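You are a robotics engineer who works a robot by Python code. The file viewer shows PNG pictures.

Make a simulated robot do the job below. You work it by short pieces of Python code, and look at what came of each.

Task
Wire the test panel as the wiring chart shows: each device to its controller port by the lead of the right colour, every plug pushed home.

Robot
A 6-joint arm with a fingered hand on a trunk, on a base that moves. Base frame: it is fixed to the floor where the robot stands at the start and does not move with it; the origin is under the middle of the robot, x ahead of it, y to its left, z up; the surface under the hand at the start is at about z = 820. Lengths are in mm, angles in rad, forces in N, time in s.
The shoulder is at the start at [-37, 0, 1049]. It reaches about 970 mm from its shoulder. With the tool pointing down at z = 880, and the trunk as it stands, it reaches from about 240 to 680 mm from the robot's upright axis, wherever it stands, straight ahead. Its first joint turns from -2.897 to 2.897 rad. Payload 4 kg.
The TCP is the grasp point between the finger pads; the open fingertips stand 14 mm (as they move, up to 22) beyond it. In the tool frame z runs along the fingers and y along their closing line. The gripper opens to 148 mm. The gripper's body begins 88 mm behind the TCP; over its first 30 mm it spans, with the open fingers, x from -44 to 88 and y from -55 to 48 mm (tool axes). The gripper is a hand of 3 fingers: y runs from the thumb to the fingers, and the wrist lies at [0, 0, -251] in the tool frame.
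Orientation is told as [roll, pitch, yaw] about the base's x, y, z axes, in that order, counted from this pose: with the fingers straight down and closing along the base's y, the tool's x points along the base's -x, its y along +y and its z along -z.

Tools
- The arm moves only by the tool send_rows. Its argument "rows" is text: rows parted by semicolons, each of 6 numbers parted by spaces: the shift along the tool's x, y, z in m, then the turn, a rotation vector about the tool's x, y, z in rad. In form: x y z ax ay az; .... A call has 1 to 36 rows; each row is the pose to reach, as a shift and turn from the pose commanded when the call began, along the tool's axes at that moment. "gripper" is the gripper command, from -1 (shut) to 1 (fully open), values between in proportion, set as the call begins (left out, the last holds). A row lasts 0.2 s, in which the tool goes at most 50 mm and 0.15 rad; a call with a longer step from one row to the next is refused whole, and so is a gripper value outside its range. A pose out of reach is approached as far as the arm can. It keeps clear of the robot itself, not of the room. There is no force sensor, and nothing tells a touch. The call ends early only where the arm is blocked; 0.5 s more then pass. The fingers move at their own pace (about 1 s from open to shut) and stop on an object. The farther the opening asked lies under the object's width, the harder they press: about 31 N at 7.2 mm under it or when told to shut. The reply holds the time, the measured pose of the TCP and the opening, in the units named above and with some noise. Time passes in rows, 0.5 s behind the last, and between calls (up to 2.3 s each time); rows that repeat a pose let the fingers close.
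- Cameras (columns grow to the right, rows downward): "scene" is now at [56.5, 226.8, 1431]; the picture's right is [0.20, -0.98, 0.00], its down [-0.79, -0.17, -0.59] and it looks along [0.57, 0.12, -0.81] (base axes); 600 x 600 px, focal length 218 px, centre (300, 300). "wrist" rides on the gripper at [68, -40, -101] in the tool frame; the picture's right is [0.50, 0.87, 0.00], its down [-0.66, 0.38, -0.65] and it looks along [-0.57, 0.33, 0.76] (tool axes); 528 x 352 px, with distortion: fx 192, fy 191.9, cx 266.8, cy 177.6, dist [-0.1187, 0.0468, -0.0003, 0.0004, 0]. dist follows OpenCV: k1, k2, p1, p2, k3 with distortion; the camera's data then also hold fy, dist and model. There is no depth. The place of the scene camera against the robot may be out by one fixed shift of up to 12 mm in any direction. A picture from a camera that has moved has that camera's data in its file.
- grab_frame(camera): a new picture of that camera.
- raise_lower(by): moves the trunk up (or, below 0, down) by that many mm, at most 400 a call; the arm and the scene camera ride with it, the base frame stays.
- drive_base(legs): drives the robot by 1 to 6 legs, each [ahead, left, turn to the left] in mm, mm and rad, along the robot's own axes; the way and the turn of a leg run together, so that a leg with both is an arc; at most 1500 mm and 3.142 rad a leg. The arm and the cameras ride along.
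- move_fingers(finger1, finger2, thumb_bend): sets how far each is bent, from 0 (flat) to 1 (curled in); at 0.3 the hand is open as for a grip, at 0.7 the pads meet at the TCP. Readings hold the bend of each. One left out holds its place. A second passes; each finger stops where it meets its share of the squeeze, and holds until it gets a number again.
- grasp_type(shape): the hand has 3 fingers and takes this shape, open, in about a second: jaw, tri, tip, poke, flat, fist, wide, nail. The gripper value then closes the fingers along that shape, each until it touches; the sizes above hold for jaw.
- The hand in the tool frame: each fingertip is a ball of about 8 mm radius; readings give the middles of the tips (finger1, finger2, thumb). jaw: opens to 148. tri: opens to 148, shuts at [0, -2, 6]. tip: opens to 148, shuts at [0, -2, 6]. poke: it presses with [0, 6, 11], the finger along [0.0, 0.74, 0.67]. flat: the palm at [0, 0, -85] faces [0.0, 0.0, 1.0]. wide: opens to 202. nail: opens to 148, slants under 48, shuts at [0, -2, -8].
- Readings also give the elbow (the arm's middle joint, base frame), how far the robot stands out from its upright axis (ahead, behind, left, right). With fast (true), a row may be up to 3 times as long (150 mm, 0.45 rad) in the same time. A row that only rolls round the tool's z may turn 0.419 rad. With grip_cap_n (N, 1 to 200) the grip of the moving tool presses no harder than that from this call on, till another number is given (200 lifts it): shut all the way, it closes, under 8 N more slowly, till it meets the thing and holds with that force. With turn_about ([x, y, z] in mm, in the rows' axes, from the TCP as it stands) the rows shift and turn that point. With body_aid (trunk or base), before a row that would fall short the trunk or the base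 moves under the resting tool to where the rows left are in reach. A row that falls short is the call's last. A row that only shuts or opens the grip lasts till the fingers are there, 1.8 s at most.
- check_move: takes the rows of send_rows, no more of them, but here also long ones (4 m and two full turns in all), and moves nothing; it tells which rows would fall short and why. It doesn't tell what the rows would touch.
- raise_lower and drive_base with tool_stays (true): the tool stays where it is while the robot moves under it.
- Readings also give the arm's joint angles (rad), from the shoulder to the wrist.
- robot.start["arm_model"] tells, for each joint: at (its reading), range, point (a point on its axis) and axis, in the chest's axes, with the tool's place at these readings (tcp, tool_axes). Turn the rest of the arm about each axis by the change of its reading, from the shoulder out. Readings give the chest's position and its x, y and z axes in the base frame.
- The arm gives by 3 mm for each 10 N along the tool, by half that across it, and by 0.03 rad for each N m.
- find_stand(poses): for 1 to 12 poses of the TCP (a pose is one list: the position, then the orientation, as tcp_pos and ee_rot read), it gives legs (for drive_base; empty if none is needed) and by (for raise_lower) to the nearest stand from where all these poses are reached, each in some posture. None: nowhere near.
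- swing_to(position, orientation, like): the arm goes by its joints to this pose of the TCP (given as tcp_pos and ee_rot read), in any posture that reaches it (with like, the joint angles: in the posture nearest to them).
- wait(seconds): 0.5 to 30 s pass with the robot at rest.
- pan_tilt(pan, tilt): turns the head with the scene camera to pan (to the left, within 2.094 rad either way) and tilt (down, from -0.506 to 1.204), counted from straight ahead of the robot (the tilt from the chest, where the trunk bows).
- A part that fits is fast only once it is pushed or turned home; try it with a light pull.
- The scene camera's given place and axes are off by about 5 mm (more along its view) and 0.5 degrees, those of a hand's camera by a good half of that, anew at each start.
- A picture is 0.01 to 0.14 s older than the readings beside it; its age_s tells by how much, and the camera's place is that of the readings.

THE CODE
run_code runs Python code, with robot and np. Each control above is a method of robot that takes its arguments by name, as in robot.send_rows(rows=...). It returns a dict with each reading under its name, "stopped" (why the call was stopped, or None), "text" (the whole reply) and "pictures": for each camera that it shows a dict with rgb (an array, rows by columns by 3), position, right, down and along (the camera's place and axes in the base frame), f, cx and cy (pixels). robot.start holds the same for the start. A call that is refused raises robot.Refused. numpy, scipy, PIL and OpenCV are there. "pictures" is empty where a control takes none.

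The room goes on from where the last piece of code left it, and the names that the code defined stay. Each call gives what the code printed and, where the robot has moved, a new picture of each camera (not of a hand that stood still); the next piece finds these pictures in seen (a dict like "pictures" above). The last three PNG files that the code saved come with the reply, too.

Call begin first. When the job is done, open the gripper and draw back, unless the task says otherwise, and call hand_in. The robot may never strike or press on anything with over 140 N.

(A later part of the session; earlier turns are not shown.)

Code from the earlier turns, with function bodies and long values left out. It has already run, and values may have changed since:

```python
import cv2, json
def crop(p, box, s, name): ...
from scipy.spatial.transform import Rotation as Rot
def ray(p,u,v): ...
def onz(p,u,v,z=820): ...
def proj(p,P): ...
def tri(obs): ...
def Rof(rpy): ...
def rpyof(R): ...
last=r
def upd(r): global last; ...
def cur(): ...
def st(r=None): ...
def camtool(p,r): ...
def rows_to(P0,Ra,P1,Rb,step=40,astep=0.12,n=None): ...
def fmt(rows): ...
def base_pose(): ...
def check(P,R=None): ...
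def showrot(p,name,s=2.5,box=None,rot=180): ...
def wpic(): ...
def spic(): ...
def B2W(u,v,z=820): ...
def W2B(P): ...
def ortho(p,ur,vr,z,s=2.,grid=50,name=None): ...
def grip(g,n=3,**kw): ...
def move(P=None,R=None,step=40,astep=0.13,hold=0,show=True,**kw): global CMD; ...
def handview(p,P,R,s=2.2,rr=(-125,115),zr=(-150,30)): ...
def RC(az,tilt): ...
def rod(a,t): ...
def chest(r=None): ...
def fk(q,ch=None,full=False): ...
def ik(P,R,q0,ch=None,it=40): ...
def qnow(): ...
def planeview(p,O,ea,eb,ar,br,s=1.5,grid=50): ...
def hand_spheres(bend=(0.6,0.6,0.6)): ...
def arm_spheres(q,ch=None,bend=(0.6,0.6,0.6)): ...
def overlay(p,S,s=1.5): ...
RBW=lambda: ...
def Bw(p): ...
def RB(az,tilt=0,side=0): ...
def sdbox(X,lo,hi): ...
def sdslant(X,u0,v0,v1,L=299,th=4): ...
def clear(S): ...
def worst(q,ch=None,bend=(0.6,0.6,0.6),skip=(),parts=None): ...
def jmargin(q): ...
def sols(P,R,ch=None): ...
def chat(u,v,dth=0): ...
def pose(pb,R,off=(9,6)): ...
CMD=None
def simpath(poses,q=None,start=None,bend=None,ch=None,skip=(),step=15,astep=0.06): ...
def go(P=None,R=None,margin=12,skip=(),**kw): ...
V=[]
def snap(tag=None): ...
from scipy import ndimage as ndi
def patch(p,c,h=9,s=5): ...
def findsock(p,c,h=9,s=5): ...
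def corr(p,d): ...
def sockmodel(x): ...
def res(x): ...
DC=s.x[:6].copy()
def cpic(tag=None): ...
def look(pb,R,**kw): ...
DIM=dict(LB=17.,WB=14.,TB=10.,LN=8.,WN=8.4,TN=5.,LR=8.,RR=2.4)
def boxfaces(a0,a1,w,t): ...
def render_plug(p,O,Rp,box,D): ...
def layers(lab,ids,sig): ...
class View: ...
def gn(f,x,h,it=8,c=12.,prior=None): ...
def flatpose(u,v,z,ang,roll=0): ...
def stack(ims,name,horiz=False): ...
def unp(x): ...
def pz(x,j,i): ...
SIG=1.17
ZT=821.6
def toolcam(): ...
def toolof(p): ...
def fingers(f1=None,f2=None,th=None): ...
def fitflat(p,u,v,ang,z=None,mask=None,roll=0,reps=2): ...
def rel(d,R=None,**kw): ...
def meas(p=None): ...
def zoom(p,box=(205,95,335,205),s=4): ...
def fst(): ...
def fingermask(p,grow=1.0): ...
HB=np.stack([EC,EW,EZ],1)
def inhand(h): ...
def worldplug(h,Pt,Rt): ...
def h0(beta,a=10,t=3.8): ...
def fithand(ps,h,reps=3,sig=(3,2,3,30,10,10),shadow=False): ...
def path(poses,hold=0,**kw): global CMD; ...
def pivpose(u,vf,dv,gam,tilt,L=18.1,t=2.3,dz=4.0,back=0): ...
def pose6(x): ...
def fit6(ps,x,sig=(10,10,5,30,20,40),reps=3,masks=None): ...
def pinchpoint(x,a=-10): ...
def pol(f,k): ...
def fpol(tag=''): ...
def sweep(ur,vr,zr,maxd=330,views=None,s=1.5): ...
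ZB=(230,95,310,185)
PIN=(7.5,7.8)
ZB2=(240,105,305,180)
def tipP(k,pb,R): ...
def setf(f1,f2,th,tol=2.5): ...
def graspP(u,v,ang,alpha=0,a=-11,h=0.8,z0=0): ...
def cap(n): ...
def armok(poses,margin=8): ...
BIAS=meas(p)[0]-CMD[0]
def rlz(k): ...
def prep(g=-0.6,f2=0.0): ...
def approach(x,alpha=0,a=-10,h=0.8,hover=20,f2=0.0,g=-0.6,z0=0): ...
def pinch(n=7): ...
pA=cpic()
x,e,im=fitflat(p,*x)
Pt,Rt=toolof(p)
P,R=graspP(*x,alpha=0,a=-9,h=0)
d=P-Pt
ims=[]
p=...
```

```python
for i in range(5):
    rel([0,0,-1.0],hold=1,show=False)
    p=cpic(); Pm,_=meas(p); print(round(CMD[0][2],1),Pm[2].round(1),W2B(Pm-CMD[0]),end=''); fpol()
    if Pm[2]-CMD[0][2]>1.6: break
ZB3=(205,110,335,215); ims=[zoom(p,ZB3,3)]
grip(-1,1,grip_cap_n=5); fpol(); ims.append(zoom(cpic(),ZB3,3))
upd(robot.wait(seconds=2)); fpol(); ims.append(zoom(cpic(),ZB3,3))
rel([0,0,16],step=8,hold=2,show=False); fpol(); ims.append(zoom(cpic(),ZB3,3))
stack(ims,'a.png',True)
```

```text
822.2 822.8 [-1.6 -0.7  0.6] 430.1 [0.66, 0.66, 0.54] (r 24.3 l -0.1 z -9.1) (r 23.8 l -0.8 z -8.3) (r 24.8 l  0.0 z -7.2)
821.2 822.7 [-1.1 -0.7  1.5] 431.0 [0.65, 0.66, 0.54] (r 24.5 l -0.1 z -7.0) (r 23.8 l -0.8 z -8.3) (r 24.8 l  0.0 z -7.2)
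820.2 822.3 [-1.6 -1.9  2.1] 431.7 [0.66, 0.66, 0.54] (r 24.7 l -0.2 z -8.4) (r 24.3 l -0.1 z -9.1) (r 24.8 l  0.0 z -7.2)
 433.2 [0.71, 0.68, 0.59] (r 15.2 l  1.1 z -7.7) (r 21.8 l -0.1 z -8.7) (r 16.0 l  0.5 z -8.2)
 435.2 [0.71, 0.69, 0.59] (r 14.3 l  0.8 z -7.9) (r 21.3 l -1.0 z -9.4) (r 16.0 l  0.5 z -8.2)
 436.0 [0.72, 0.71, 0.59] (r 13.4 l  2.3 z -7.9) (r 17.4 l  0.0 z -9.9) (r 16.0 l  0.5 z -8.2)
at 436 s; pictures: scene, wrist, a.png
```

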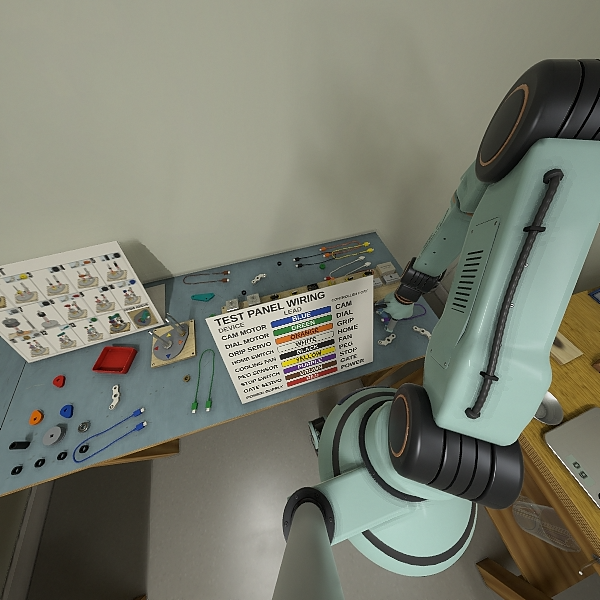

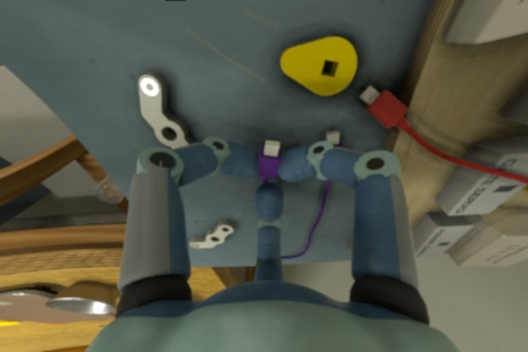

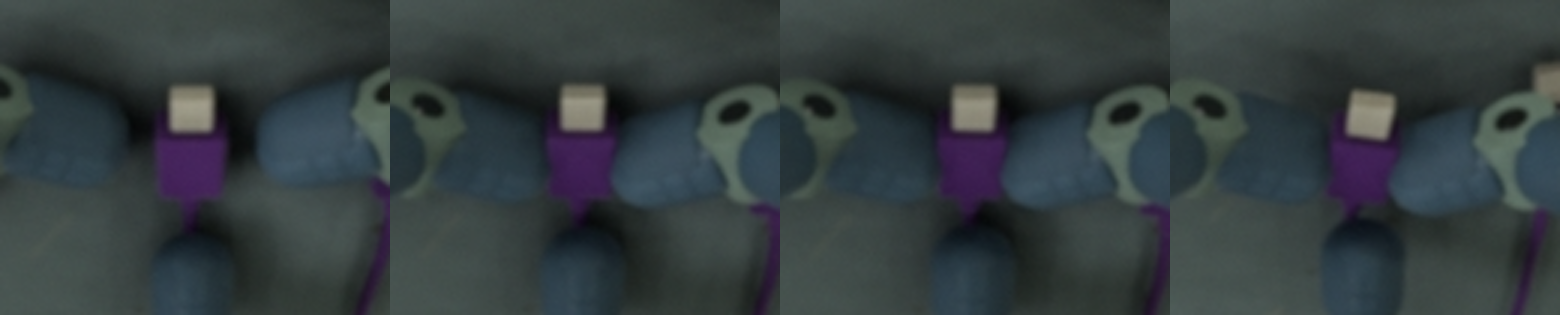

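```python
rel([0,0,-13],step=5,hold=1,show=False); grip(-0.55,4,grip_cap_n=200); rel([0,0,40],step=12,show=False)
upd(robot.grasp_type(shape='jaw')); grip(-0.6,5)
pA=cpic(); x,e,im=fitflat(pA,461,-186,84,mask=fingermask(pA)); print(x,e)
P,R=graspP(*x,alpha=0,a=-9,h=0); armok([(P+[0,0,20],R),(P+[0,0,-2],R)])
move(P+[0,0,15]-BIAS,R,hold=2,show=False)
p=cpic(); x,e,im=fitflat(p,*x); Pt,Rt=toolof(p); P,R=graspP(*x,alpha=0,a=-9,h=0); d=P-Pt; print(x,e,d)
rel(d+[0,0,2],step=6,hold=1,show=False)
for i in range(5):
    p=cpic(); Pm,_=meas(p); print(round(CMD[0][2],1),Pm[2].round(1),W2B(Pm-CMD[0]),end=''); fpol()
    if Pm[2]-CMD[0][2]>1.6: break
    rel([0,0,-1.0],hold=1,show=False)
ims=[zoom(p,ZB,3)]
grip(-1,1,grip_cap_n=6); fpol(); ims.append(zoom(cpic(),ZB,3))
rel([0,0,12],step=6,hold=2,show=False); fpol(); ims.append(zoom(cpic(),ZB,3))
fingers(None,0.3,None); fpol(); ims.append(zoom(cpic(),ZB,3))
upd(robot.wait(seconds=3)); fpol(); ims.append(zoom(cpic(),ZB,3))
stack(ims,'a.png',True)
```

```text
[ 460.6 -188.2   83.5] 4.884477250431568
[ 459.6 -188.4   83.7] 6.048037308331415 [  0.4  -0.2 -14.6]
837.1 838.4 [-2.4 -0.8  1.3] 446.0 [0.62, 0.62, 0.63] (r 21.6 l  0.1 z  5.6) (r 22.0 l  0.0 z  6.8) (r 22.9 l  0.9 z  5.9)
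836.1 837.4 [-1.6 -0.1  1.3] 446.6 [0.62, 0.62, 0.63] (r 21.6 l  0.1 z  5.6) (r 22.0 l  0.0 z  6.8) (r 22.9 l  0.9 z  5.9)
835.1 837.0 [-1.8 -0.3  1.9] 447.2 [0.62, 0.62, 0.63] (r 21.6 l  0.1 z  5.6) (r 22.0 l  0.0 z  6.8) (r 22.9 l  0.9 z  5.9)
 448.3 [0.66, 0.64, 0.67] (r 14.9 l  1.7 z  6.0) (r 19.5 l -0.2 z  5.8) (r 12.2 l -0.3 z  5.6)
 449.6 [0.67, 0.69, 0.67] (r 14.5 l  2.9 z  6.3) (r 12.3 l -0.4 z  4.4) (r 12.4 l  0.7 z  5.2)
 450.7 [0.67, 0.61, 0.67] (r 13.7 l  2.8 z  5.5) (r 22.8 l -0.6 z  8.3) (r 10.8 l -0.7 z  5.7)
 453.7 [0.67, 0.6, 0.67] (r 12.4 l  2.7 z  5.1) (r 26.1 l -0.8 z  7.8) (r 10.8 l -0.7 z  5.7)
at 454 s; pictures: scene, wrist, a.png
```

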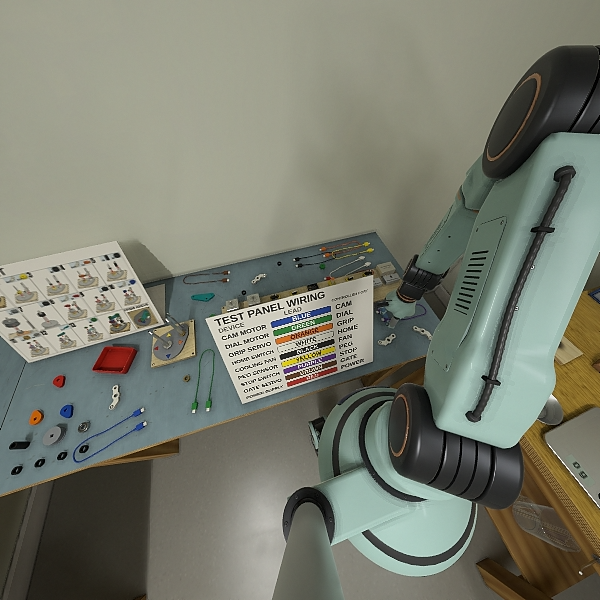

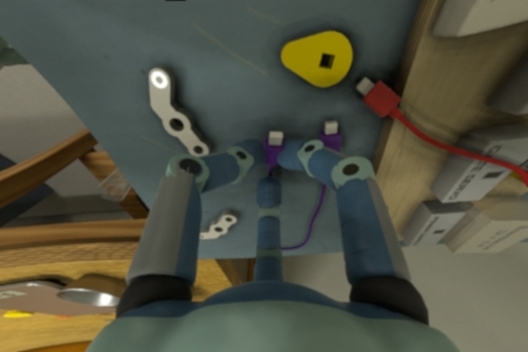

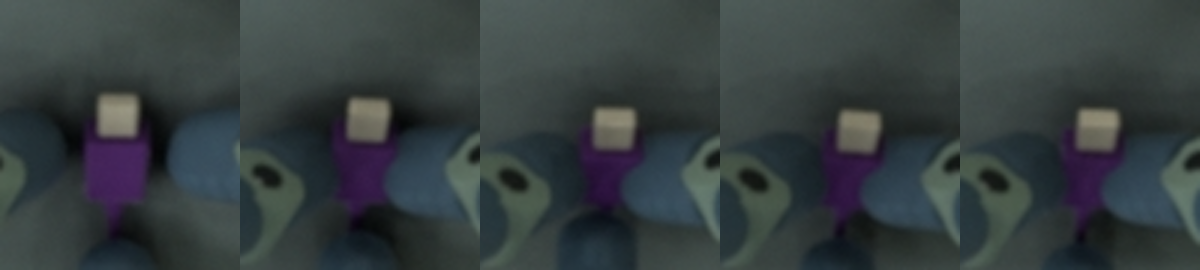

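```python
rel([0,0,-10],step=5,hold=1,show=False); grip(-0.55,4,grip_cap_n=200); rel([0,0,40],step=12,show=False)
prep()
pA=cpic(); a_=ortho(pA,(430,540),(-260,-150),ZT+6,3,grid=10); x,e,im=fitflat(pA,462,-188,84,mask=fingermask(pA)); print(x,e)
def pinch2(n=7,sink=2.2,b1=0.652,b2=0.68):
    fingers(b1,None,b1); upd(robot.wait(seconds=0.5)); fpol('near')
    rel([0,0,-sink],step=1,hold=1,show=False,grip_cap_n=n); print('z %.1f cmd %.1f'%(meas()[0][2],CMD[0][2])); fpol('sunk')
    fingers(b2,None,b2); upd(robot.wait(seconds=1.5)); fpol('pinch')
xP=approach(x,alpha=3,h=1.2); ims=[a_,zoom(cpic(),ZB,3)]
pinch2(); ims.append(zoom(cpic(),ZB,3))
rel([0,0,12],step=6,hold=2,show=False); fpol(); ims.append(zoom(cpic(),ZB,3))
upd(robot.wait(seconds=4)); fpol(); ims.append(zoom(cpic(),ZB,3))
stack(ims,'a.png',True)
```

```text
[ 461.5 -186.2   84.1] 5.591353185663245
Traceback (most recent call last):
  File "code64", line 9, in <module>
    xP=approach(x,alpha=3,h=1.2); ims=[a_,zoom(cpic(),ZB,3)]
  File "code58", line 8, in approach
    go(P+[0,0,50]-BIAS,R,show=False); prep(g,f2)
    ~~^^^^^^^^^^^^^^^^^^^^^^^^^^^^^^
  File "code23", line 17, in go
    if not s['ok'] or s['clear'][0]<margin: raise RuntimeError('path check: %s'%s)
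                                            ^^^^^^^^^^^^^^^^^^^^^^^^^^^^^^^^^^^^^^
RuntimeError: path check: {'ok': np.True_, 'why': '', 'q': array([ 0.6,  0.5,  0. ,  2.3,  0.3,  0.3, -0.3]), 'clear': (7.7, 'chart', 'cam'), 'jm': np.float64(0.3), 'dq': np.float64(0.15)}
at 460 s; pictures: scene, wrist
```

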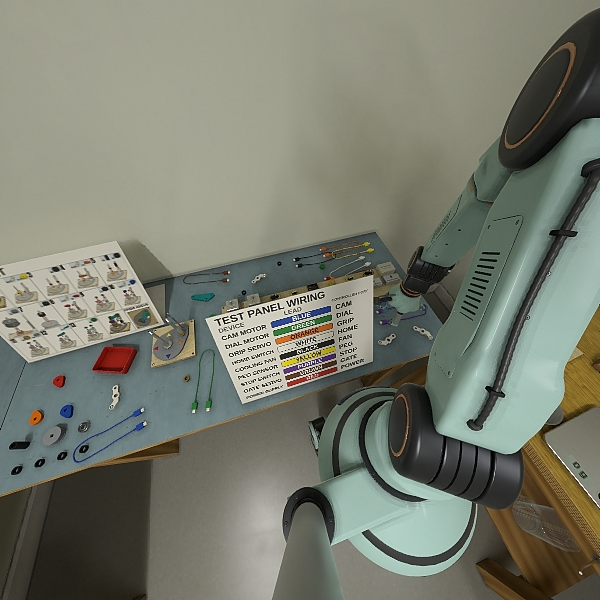

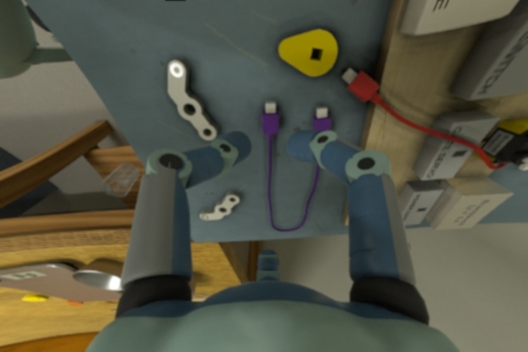

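```python
def approach(x,alpha=0,a=-10,h=1.2,hover=20,f2=0.0,g=-0.6,z0=0,pre=50,doprep=True):
    P,R=graspP(*x,alpha=alpha,a=a,h=h,z0=z0); armok([(P+[0,0,pre],R),(P,R)])
    go(P+[0,0,pre]-BIAS,R,show=False,margin=8)
    if doprep: prep(g,f2)
    go(P+[0,0,hover]-BIAS,R,hold=2,margin=4,show=False)
    p=cpic(); x2,e,im=fitflat(p,*x,z=ZT+4.3+z0,mask=fingermask(p)); Pt,Rt=toolof(p); P,R=graspP(*x2,alpha=alpha,a=a,h=h,z0=z0)
    d=P-Pt; d[2]=P[2]-(Pt[2]+last['tcp_pos'][2])/2; print(x2,round(e,1),d)
    rel(d,step=8,hold=2,show=False); print('z above target %.1f'%(meas()[0][2]-P[2])); return x2
xP=approach(x,alpha=4,pre=30,doprep=False); ims=[a_,zoom(cpic(),ZB,3)]
pinch2(); ims.append(zoom(cpic(),ZB,3))
rel([0,0,12],step=6,hold=2,show=False); fpol(); ims.append(zoom(cpic(),ZB,3))
upd(robot.wait(seconds=4)); fpol(); ims.append(zoom(cpic(),ZB,3))
stack(ims,'a.png',True)
```

```text
[ 461.4 -187.4   85. ] 5.7 [  1.5  -1.2 -20.7]
z above target -0.5
near 464.1 [0.64, 0.0, 0.65] (r 19.1 l  0.4 z  6.7) (r111.6 l  1.1 z-12.9) (r 17.4 l  0.0 z  5.3)
z 834.3 cmd 832.4
sunk 465.5 [0.66, 0.0, 0.64] (r 16.2 l  0.6 z  4.6) (r114.0 l  0.5 z-16.0) (r 17.6 l  0.5 z  5.9)
pinch 468.5 [0.66, 0.03, 0.67] (r 13.8 l -0.7 z  7.0) (r111.9 l  0.0 z-12.7) (r 15.9 l  0.2 z  7.4)
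 469.5 [0.66, 0.03, 0.67] (r 14.3 l -0.8 z  7.8) (r111.9 l  0.0 z-12.7) (r 16.5 l  0.5 z  8.1)
 473.5 [0.66, 0.03, 0.67] (r 15.0 l -1.5 z  8.5) (r111.9 l  0.0 z-12.7) (r 19.0 l  0.2 z  7.7)
at 474 s; pictures: scene, wrist, a.png
```

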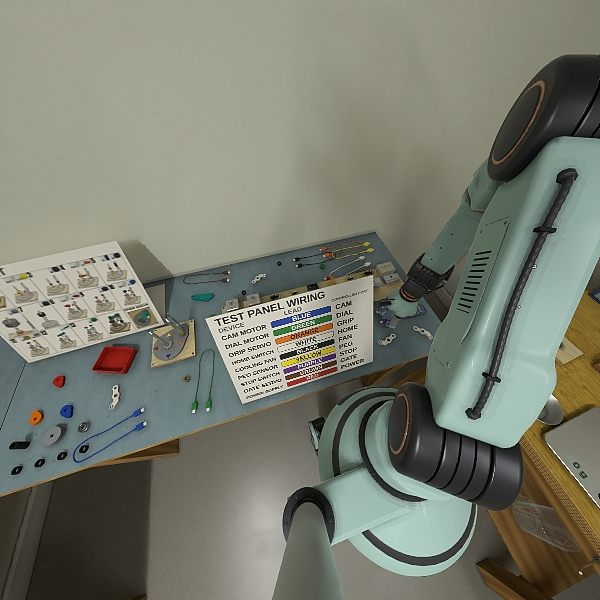

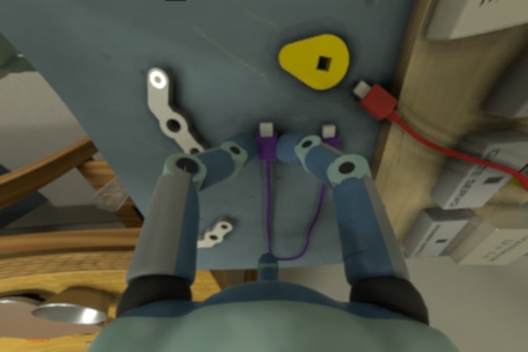

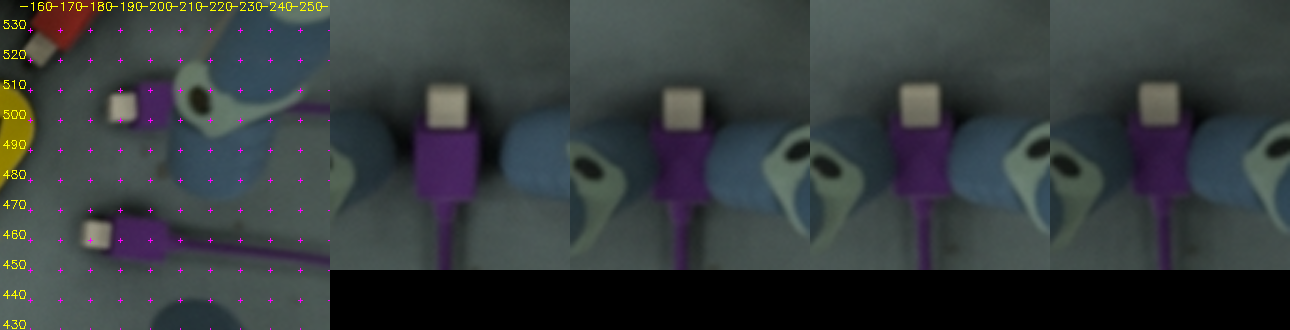

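```python
PIN=(8,8)
R=RB(-90,-4)
go(pose([480,-215,860],R,PIN)-BIAS,R,show=False,margin=5)
go(pose([570,-195,885],RB(-90,0),PIN)-BIAS,RB(-90,0),show=False)
R=RB(-90,40)
go(pose([572,-175,885],R,PIN)-BIAS,R,show=False)
go(pose([572,-160,872],R,PIN)-BIAS,R,hold=2,margin=4,show=False)
p=cpic(); BIAS=meas(p)[0]-CMD[0]; ims=[zoom(p,ZB2,4)]; fpol()
path([pivpose(572,-139.9,1,50,40,back=3,dz=dz,t=0) for dz in (-4,-2,0,2,4)],hold=1); ims.append(zoom(cpic(),ZB2,4))
for gs in ([50,47,44,41],[38,35,32],[29,26,23,20],[17,14,11,8]):
    path([pivpose(572,-139.9,1,g,40,t=0) for g in gs],hold=1); p=cpic(); ims.append(zoom(p,ZB2,4)); fpol()
stack(ims,'a.png',True)
```

```text
477.7 [0.66, 0.03, 0.67] (r 15.0 l -1.5 z  8.5) (r111.9 l  0.0 z-12.7) (r 19.0 l  0.2 z  7.7)
 480.7 [0.66, 0.03, 0.67] (r 14.7 l  0.4 z  7.8) (r111.9 l  0.0 z-12.7) (r 16.8 l -0.7 z  8.0)
 481.8 [0.66, 0.03, 0.67] (r 14.7 l  0.4 z  7.8) (r111.9 l  0.0 z-12.7) (r 16.8 l -0.7 z  8.0)
 483.0 [0.66, 0.03, 0.67] (r 14.1 l -1.8 z  8.0) (r111.9 l  0.0 z-12.7) (r 16.8 l -0.7 z  8.0)
 484.5 [0.66, 0.03, 0.67] (r 14.1 l -1.8 z  8.0) (r111.9 l  0.0 z-12.7) (r 16.8 l -0.7 z  8.0)
at 485 s; pictures: scene, wrist, a.png
```

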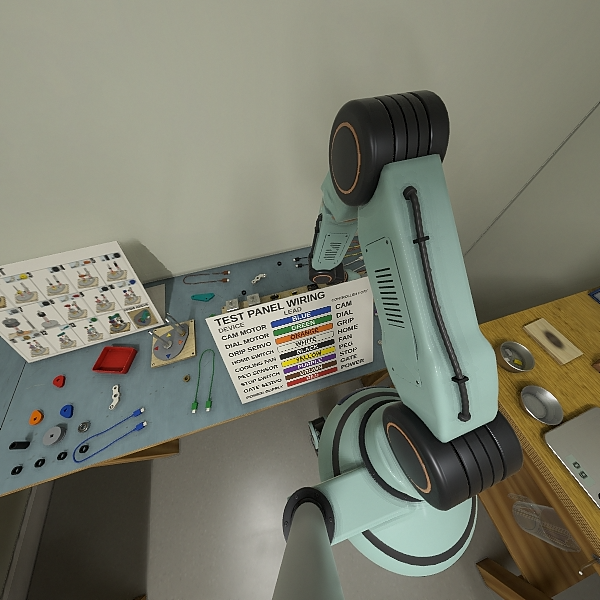

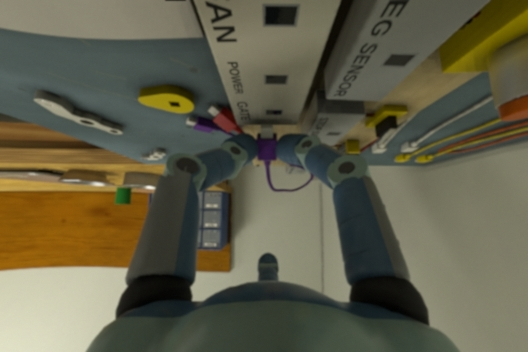

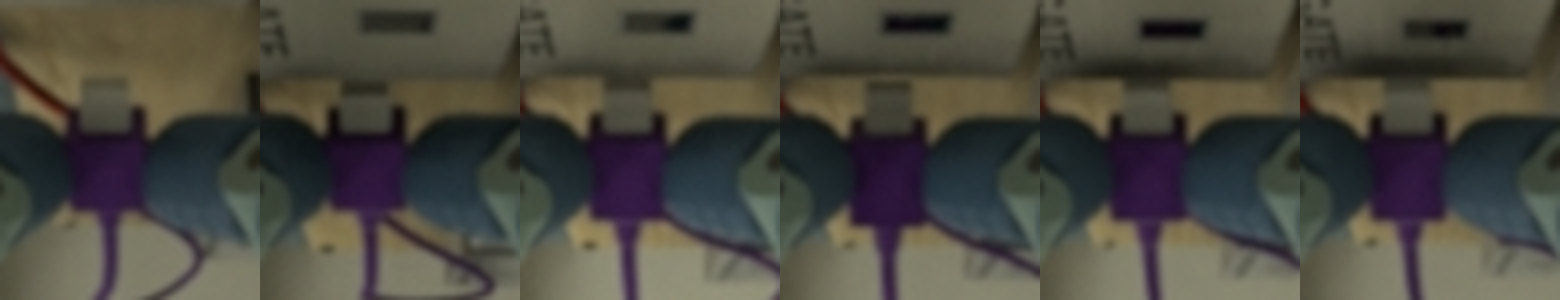

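```python
def hfrom(y):
    """y: pinch e,w,z ; beta,yaw,roll ; a,t"""
    Rh=Rot.from_euler('YZX',[y[3]-90,y[4],y[5]],degrees=True).as_matrix()
    return np.r_[np.array(y[:3])+Rh@np.array([y[6],0,y[7]]),y[3:6]]
def fithand2(p,betas,a=10,t=2,sig=(1.2,2,1.0,40,10,8,1.5,1.0),shadow=False,mask=None):
    T=toolof(p); m=fingermask(p) if mask is None else mask; f=np.array(p['r']['fingertips']); c=HB.T@(f[0]+f[2])/2; out=[]
    for b in betas:
        yp=np.array([*c,b,0,0,a,t]); y=yp.copy()
        for rep in range(3):
            v=View(p,*worldplug(hfrom(y),*T),mask=m,band=5 if rep==0 else 3,shadow=shadow)
            y,e,H=gn(lambda y:v.res(*worldplug(hfrom(y),*T),DIM,SIG),y,[.25,.25,.25,2,1.5,2,.25,.25],prior=(yp,40/np.array(sig,float)),it=5)
        out.append((e,y,v))
    e,y,v=min(out,key=lambda o:o[0]); return y,e,v.show(*worldplug(hfrom(y),*T),sig=SIG),[(round(o[0],1),int(o[1][3])) for o in out]
ims=[]
for p in V[-9:][:1]+V[-7:]:
    y,e,im,o=fithand2(corr(p,DC),[110,90,70]); print(y,o); ims.append(im[:,:im.shape[1]//2])
stack(ims[1:],'a.png',True)
```

```text
[ 7.5 -1.6  7.  89.7  1.8 -0.4  9.7  1.8] [(np.float64(6.8), 96), (np.float64(6.8), 88), (np.float64(6.7), 89)]
[  8.7  -1.5   8.5 102.6  -1.9  -2.2   9.9   2.4] [(np.float64(6.5), 102), (np.float64(6.6), 97), (np.float64(6.6), 95)]
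[  8.5  -1.8   8.3 106.3  -1.5  -0.8   9.2   2.6] [(np.float64(10.6), 106), (np.float64(10.8), 105), (np.float64(10.6), 106)]
[  8.2  -1.5   9.2 107.   -1.9  -2.    9.8   1.8] [(np.float64(9.4), 105), (np.float64(8.4), 107), (np.float64(9.4), 105)]
[ 6.8 -1.5  8.5 94.2 -0.4  1.8  9.1  3.4] [(np.float64(10.2), 94), (np.float64(10.2), 94), (np.float64(10.1), 94)]
[ 6.3 -1.4  9.1 87.4 -0.2  1.8  8.8  2.9] [(np.float64(9.6), 87), (np.float64(9.9), 83), (np.float64(9.9), 74)]
[ 7.3 -1.5  8.6 91.8 -1.   1.   9.3  2.8] [(np.float64(9.5), 91), (np.float64(11.2), 90), (np.float64(11.3), 90)]
[ 8.1 -1.5  8.4 88.9 -1.  -1.7  9.3  2.1] [(np.float64(11.6), 88), (np.float64(12.1), 89), (np.float64(12.0), 88)]
at 485 s; pictures: a.png
```

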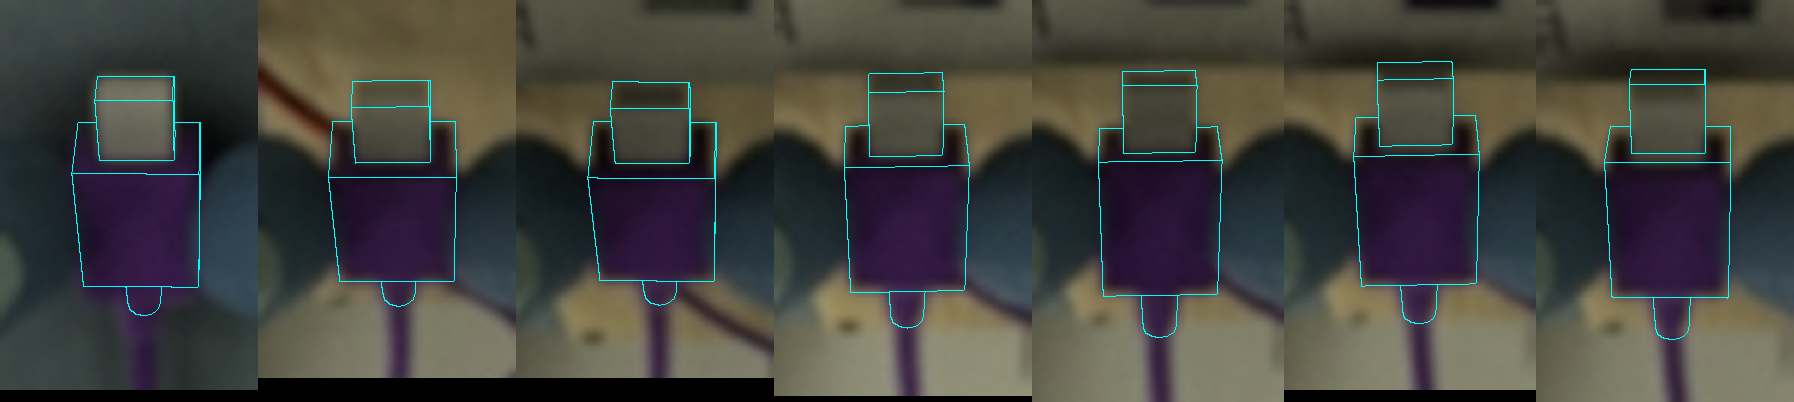

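```python
def ih(p=None,betas=(100,85),show=True,**kw):
    p=p or cpic(); y,e,im,o=fithand2(p,betas,**kw)
    if show: print('in-hand',y,round(e,1),end=' '); fpol()
    return y,im[:,:im.shape[1]//2]
cap(11); fingers(0.685,None,0.685); upd(robot.wait(seconds=1.5)); ims=[ih()[1]]
R=RB(-90,40)
move(pose([572,-160,868],R,PIN)-BIAS,R,step=3,hold=2,show=False); ims.append(ih()[1])
upd(robot.wait(seconds=3)); ims.append(ih()[1])
stack(ims,'a.png',True)
```

```text
in-hand [ 4.   4.3  8.2 95.7 -8.4 16.7  8.4  3.3] 7.4  487.6 [0.63, 0.03, 0.69] (r 18.5 l  3.2 z  9.5) (r111.9 l  0.0 z-12.7) (r  9.0 l -0.3 z  4.7)
in-hand [ 5.5  3.1  6.9 96.1 -9.2  8.5 10.   1.6] 9.0  489.2 [0.63, 0.03, 0.69] (r 18.5 l  3.2 z  9.5) (r111.9 l  0.0 z-12.7) (r  9.0 l -0.3 z  4.7)
in-hand [ 5.4  3.2  7.  93.8 -9.   8.5  9.9  2. ] 9.1  492.2 [0.63, 0.03, 0.69] (r 18.5 l  3.2 z  9.5) (r111.9 l  0.0 z-12.7) (r  9.0 l -0.3 z  4.7)
at 492 s; pictures: scene, wrist, a.png
```

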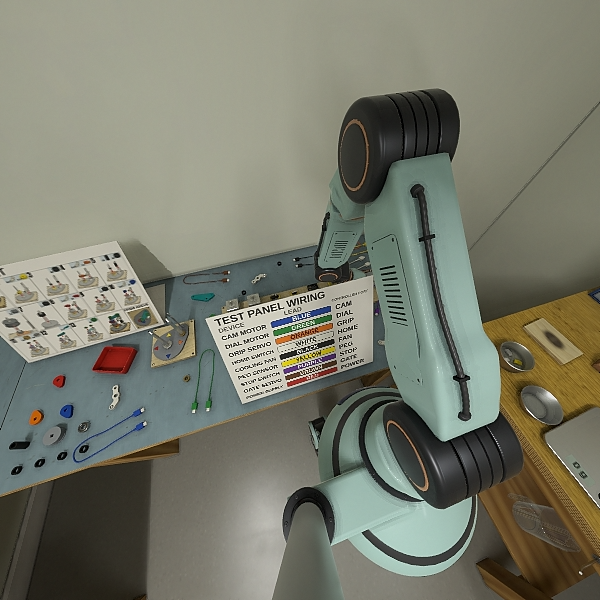

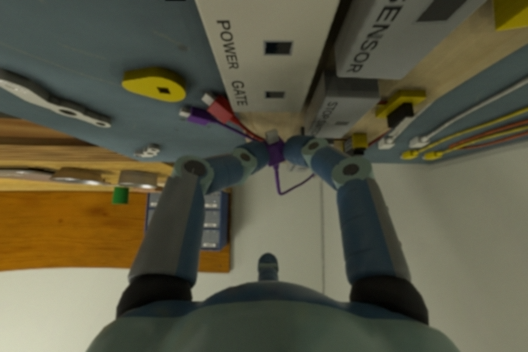

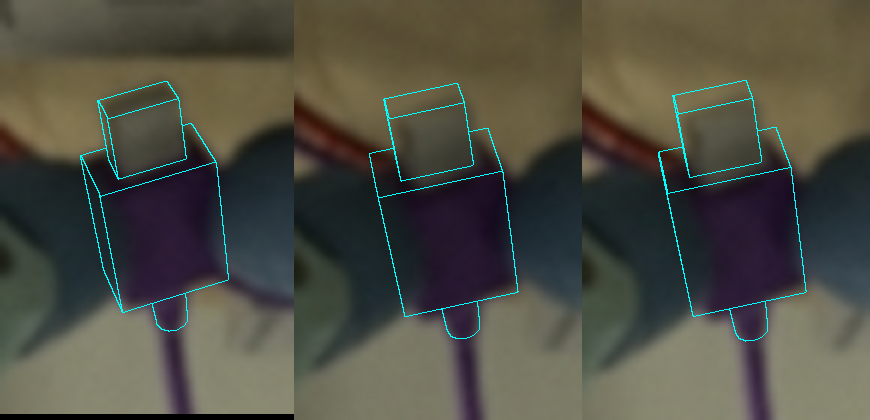

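```python
ims=[]
for b in (0.678,0.671,0.664):
    fingers(None,None,b); upd(robot.wait(seconds=1.0)); ims.append(ih(betas=(95,))[1])
stack(ims,'a.png',True)
```

```text
in-hand [ 7.   4.   6.6 99.9  1.2  1.3 10.6  1.5] 16.3  494.4 [0.63, 0.03, 0.67] (r 18.9 l  2.9 z  8.9) (r111.9 l  0.0 z-12.7) (r 14.0 l  0.1 z  5.8)
in-hand [  6.7   4.    7.3 101.8   1.9   0.7  10.5   1.4] 15.3  496.2 [0.63, 0.03, 0.67] (r 18.9 l  2.9 z  8.9) (r111.9 l  0.0 z-12.7) (r 14.0 l  0.1 z  5.8)
in-hand [ 6.1  4.1  7.2 98.3  0.3  1.7  9.5  3.2] 17.0  498.1 [0.63, 0.03, 0.66] (r 18.9 l  2.9 z  8.9) (r111.9 l  0.0 z-12.7) (r 15.2 l -0.3 z  6.3)
at 498 s; pictures: scene, wrist, a.png
```

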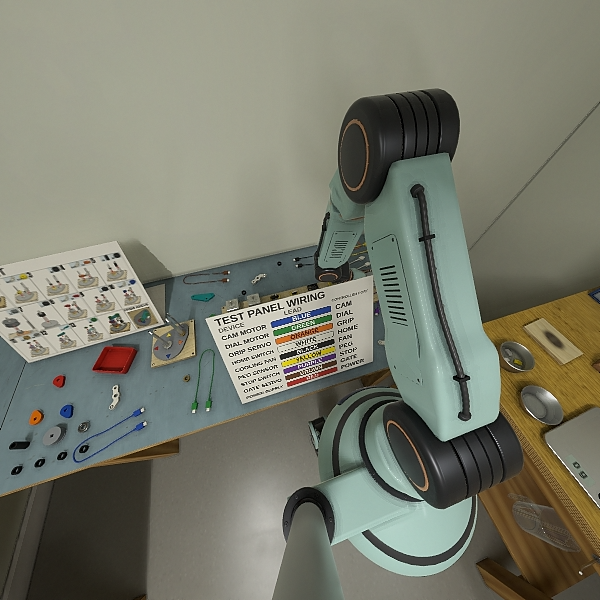

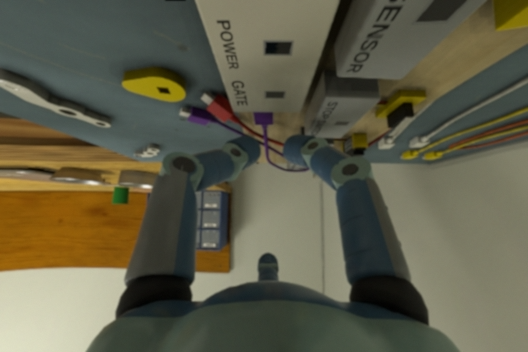

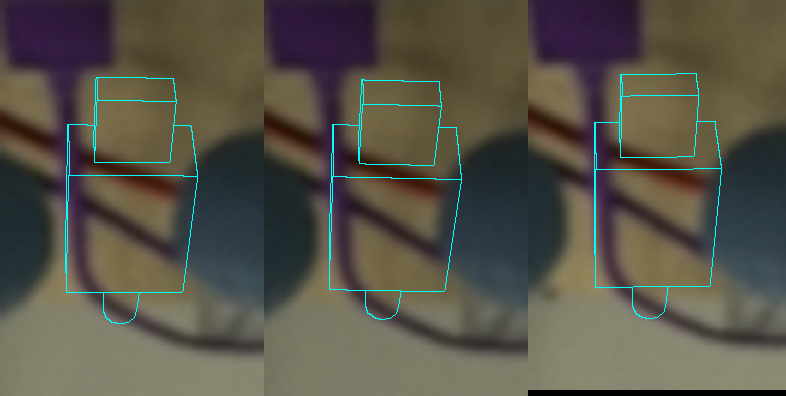

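```python
fingers(0.58,None,0.58); rel([0,0,35],step=12,show=False); prep(-0.3,0.3)
pA=look([575,-165,900],RB(-90,0)); pB=look([585,-150,905],RB(-150,0))
best=None
for p0 in (35,55):
    x,e,ims=fit6([pA,pB],[570,-147,843,90,p0,0]); print(x,e)
    if best is None or e<best[1]: best=(x,e,ims)
stack([zoom(pA,(170,0,400,200),3),zoom(pB,(150,0,380,200),3)]+[i[:,:i.shape[1]//2] for i in best[2]],'a.png',True)
```

```text
[ 569.9 -152.2  840.9  100.    52.3  -16.8] 9.888263606216936
[ 569.1 -152.7  839.6  103.8   54.6  -12.7] 10.545781582484793
at 508 s; pictures: scene, wrist, a.png
```

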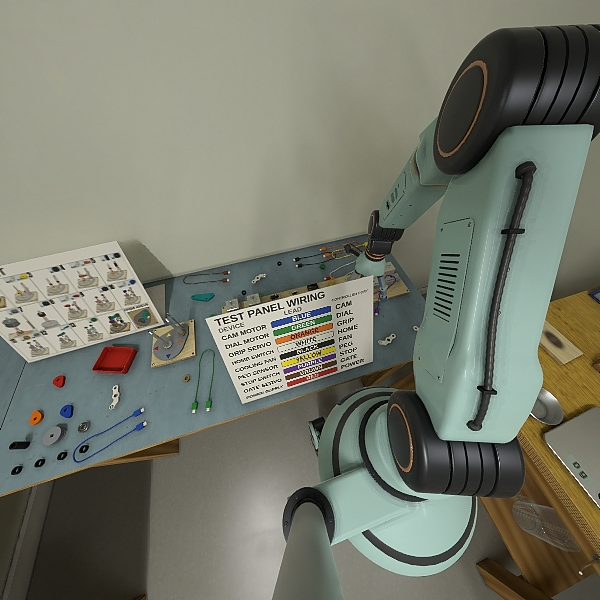

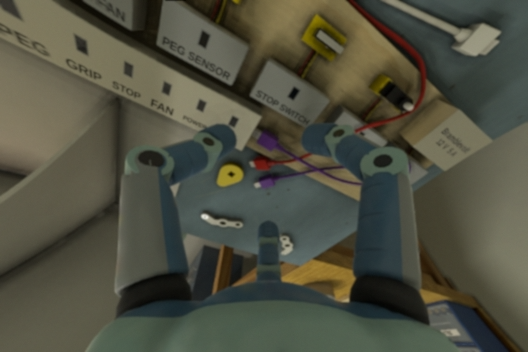

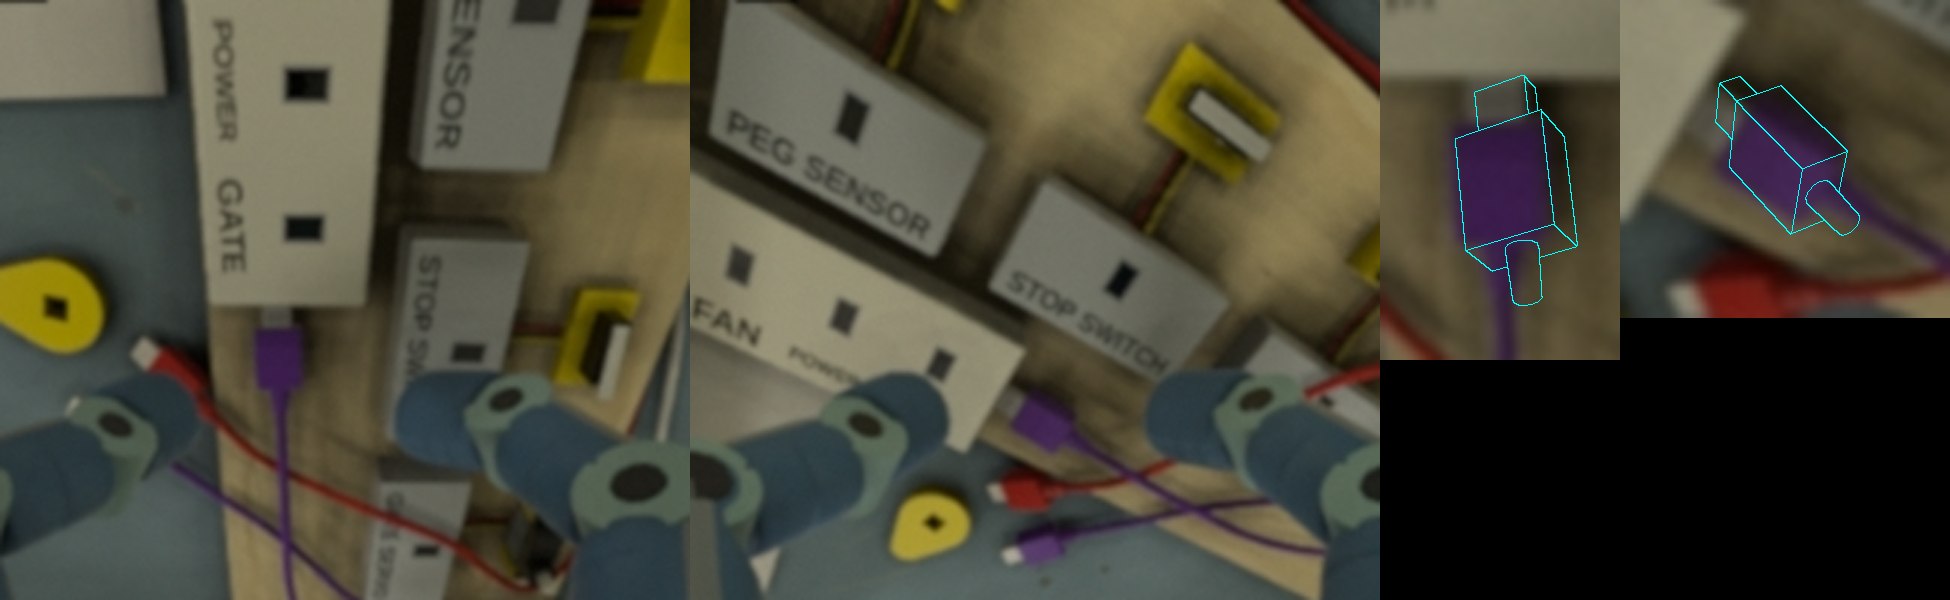

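```python
best=None
for p0,v0 in ((10,-156),(20,-153),(5,-158)):
    x,e,ims=fit6([pA,pB],[568,v0,840,90,p0,0],sig=(10,10,3,20,15,10)); print(x,e)
    if best is None or e<best[1]: best=(x,e,ims)
stack([ortho(pB,(470,660),(-330,-120),838,3,grid=20)]+[i[:,:i.shape[1]//2] for i in best[2]],'a.png',True)
```

```text
[ 568.1 -151.2  837.6   94.6   13.8  -16.8] 11.196003880153139
[ 569.1 -152.7  838.8  105.2   50.6  -13.1] 10.364768435163745
[ 568.6 -148.3  843.7   93.     6.7   -1.9] 10.277398986975802
at 508 s; pictures: a.png
```

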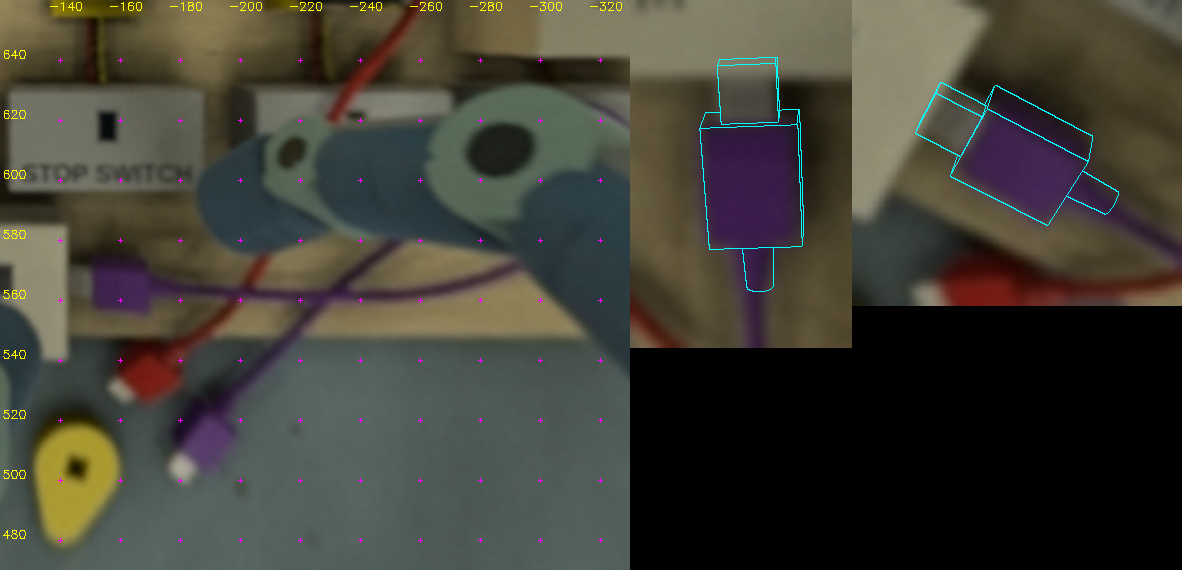

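```python
def colscore(p,col):
    im=cv2.GaussianBlur(p['rgb'].astype(np.float32),(0,0),0.6); r,g,b=[im[...,i]+6 for i in range(3)]; s=r+g+b
    if col=='purple': x=(np.minimum(r*1.15,b)-g)/s*6
    elif col=='red': x=(r-1.9*np.maximum(g,b)+0.0*s)/s*5+0.2
    elif col=='orange': x=np.minimum((r-1.45*g),(g-1.25*b)*2)/s*8
    elif col=='yellow': x=np.minimum(g-1.9*b,(g-0.72*r)*2)/s*6
    elif col=='green': x=(g-1.25*np.maximum(r,b))/s*8
    elif col=='blue': x=(b-1.55*np.maximum(r,g))/s*8
    elif col=='brown': x=np.minimum(r-1.25*g,(2.1*g-r))/s*10
    elif col=='white': x=(np.minimum(np.minimum(r,g),b*1.15)-125)/40
    elif col=='black': x=(42-s/3)/15
    return np.clip(x,0,1)
def cordat(ps,col,axis,val,rng,zr):
    """most likely cord point in the plane (u or v)=val"""
    a=np.arange(*rng,0.5);z=np.arange(*zr,0.5);A,Z=np.meshgrid(a,z)
    X=B2W(A.ravel(),np.full(A.size,float(val)),Z.ravel()) if axis=='v' else B2W(np.full(A.size,float(val)),A.ravel(),Z.ravel())
    S=np.ones(A.size)
    for p in ps:
        q=proj(p,X); S*=ndi.map_coordinates(cv2.GaussianBlur(colscore(p,col),(0,0),0.7),[q[:,1],q[:,0]],order=1)+0.01
    i=S.argmax(); return W2B(X[i]),round(float(S[i]**(1/len(ps))),2)
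for v in (-172,-180,-190,-200,-215,-230): print(cordat([pA,pB],'purple','v',v,(560,585),(835,880)))
for v in (-190,-200,-215,-230): print('red',cordat([pA,pB],'red','v',v,(540,640),(835,880)))
```

```text
(array([ 568.5, -172. ,  846. ]), 0.98)
(array([ 569., -180.,  848.]), 0.48)
(array([ 570., -190.,  854.]), 0.73)
(array([ 570. , -200. ,  853.5]), 0.4)
(array([ 570. , -215. ,  855.5]), 0.82)
(array([ 568., -230.,  844.]), 0.54)
red (array([ 582. , -190. ,  865.5]), 0.27)
red (array([ 576.5, -200. ,  849. ]), 0.19)
red (array([ 630.5, -215. ,  865. ]), 0.47)
red (array([ 637.5, -230. ,  852. ]), 0.82)
at 508 s; pictures: none, as the robot has not moved
```

```python
def poseT(pb,R,off): return Bw(pb)-R@np.array(off,float)
R=RB(-60,0)
grip(-0.78,3,grip_cap_n=200)
go(poseT([569.5,-183,880],R,[0,0,6])-BIAS,R,hold=2,show=False); p=cpic(); BIAS=meas(p)[0]-CMD[0]; ims=[zoom(p,(190,90,350,220),3)]
print(cordat([pA,pB,p],'purple','v',-183,(560,585),(835,880)))
go(poseT([569.5,-183,850],R,[0,0,6])-BIAS,R,hold=2,step=8,show=False,margin=-3); ims.append(zoom(cpic(),(190,90,350,220),3))
grip(-1,3,grip_cap_n=10); fpol(); ims.append(zoom(cpic(),(190,90,350,220),3))
rel([0,0,40],step=8,hold=1,show=False); fpol(); ims.append(zoom(cpic(),(190,90,350,220),3))
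stack(ims,'a.png',True)
```

```text
(array([ 568.5, -183. ,  847. ]), 0.49)
 517.1 [0.69, 0.7, 0.7] (r  7.6 l  1.2 z  7.8) (r  6.3 l  0.4 z  8.6) (r  3.8 l  0.6 z  8.0)
 518.6 [0.7, 0.7, 0.7] (r  6.4 l  0.6 z  6.5) (r  6.6 l  0.9 z  7.0) (r  5.7 l  0.3 z  7.1)
at 519 s; pictures: scene, wrist, a.png
```

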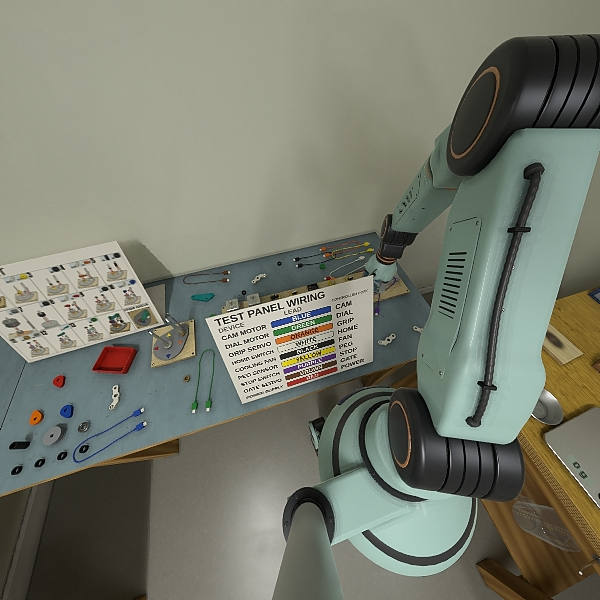

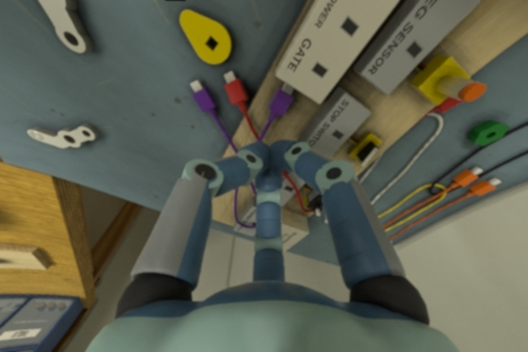

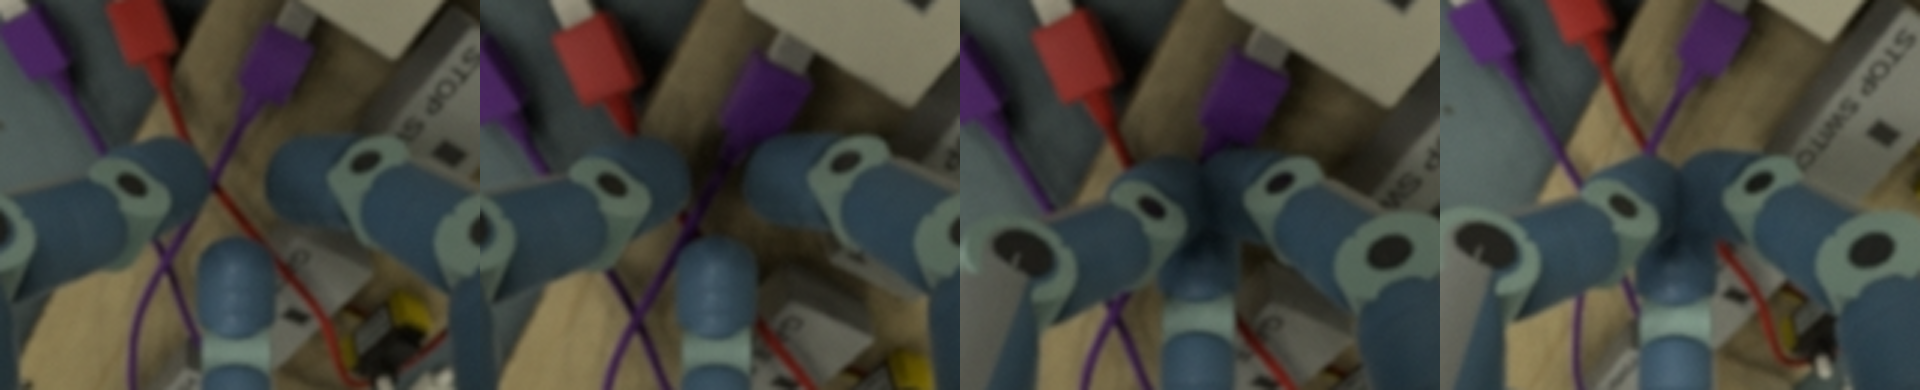

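```python
grip(-0.75,3,grip_cap_n=200); p1=cpic()
p2=look([590,-190,885],RB(-120,0))
for v in (-175,-185,-195,-210,-230,-250): print(cordat([pA,p1,p2],'purple','v',v,(555,590),(835,880)))
x,e,ims=fit6([p1,p2],[568.6,-148.3,842,93,8,0],sig=(10,10,3,20,15,10)); print(x,e)
stack([zoom(p2,(150,40,400,240),3)]+[i[:,:i.shape[1]//2] for i in ims],'a.png',True)
```

```text
(array([ 565.5, -175. ,  843.5]), 0.33)
(array([ 568.5, -185. ,  835. ]), 0.16)
(array([ 569., -195.,  835.]), 0.17)
(array([ 570., -210.,  860.]), 0.15)
(array([ 570. , -230. ,  848.5]), 0.15)
(array([ 572.5, -250. ,  835. ]), 0.27)
[ 570.7 -146.3  843.8   75.9  -18.5  -21.6] 12.941301674072974
at 525 s; pictures: scene, wrist, a.png
```

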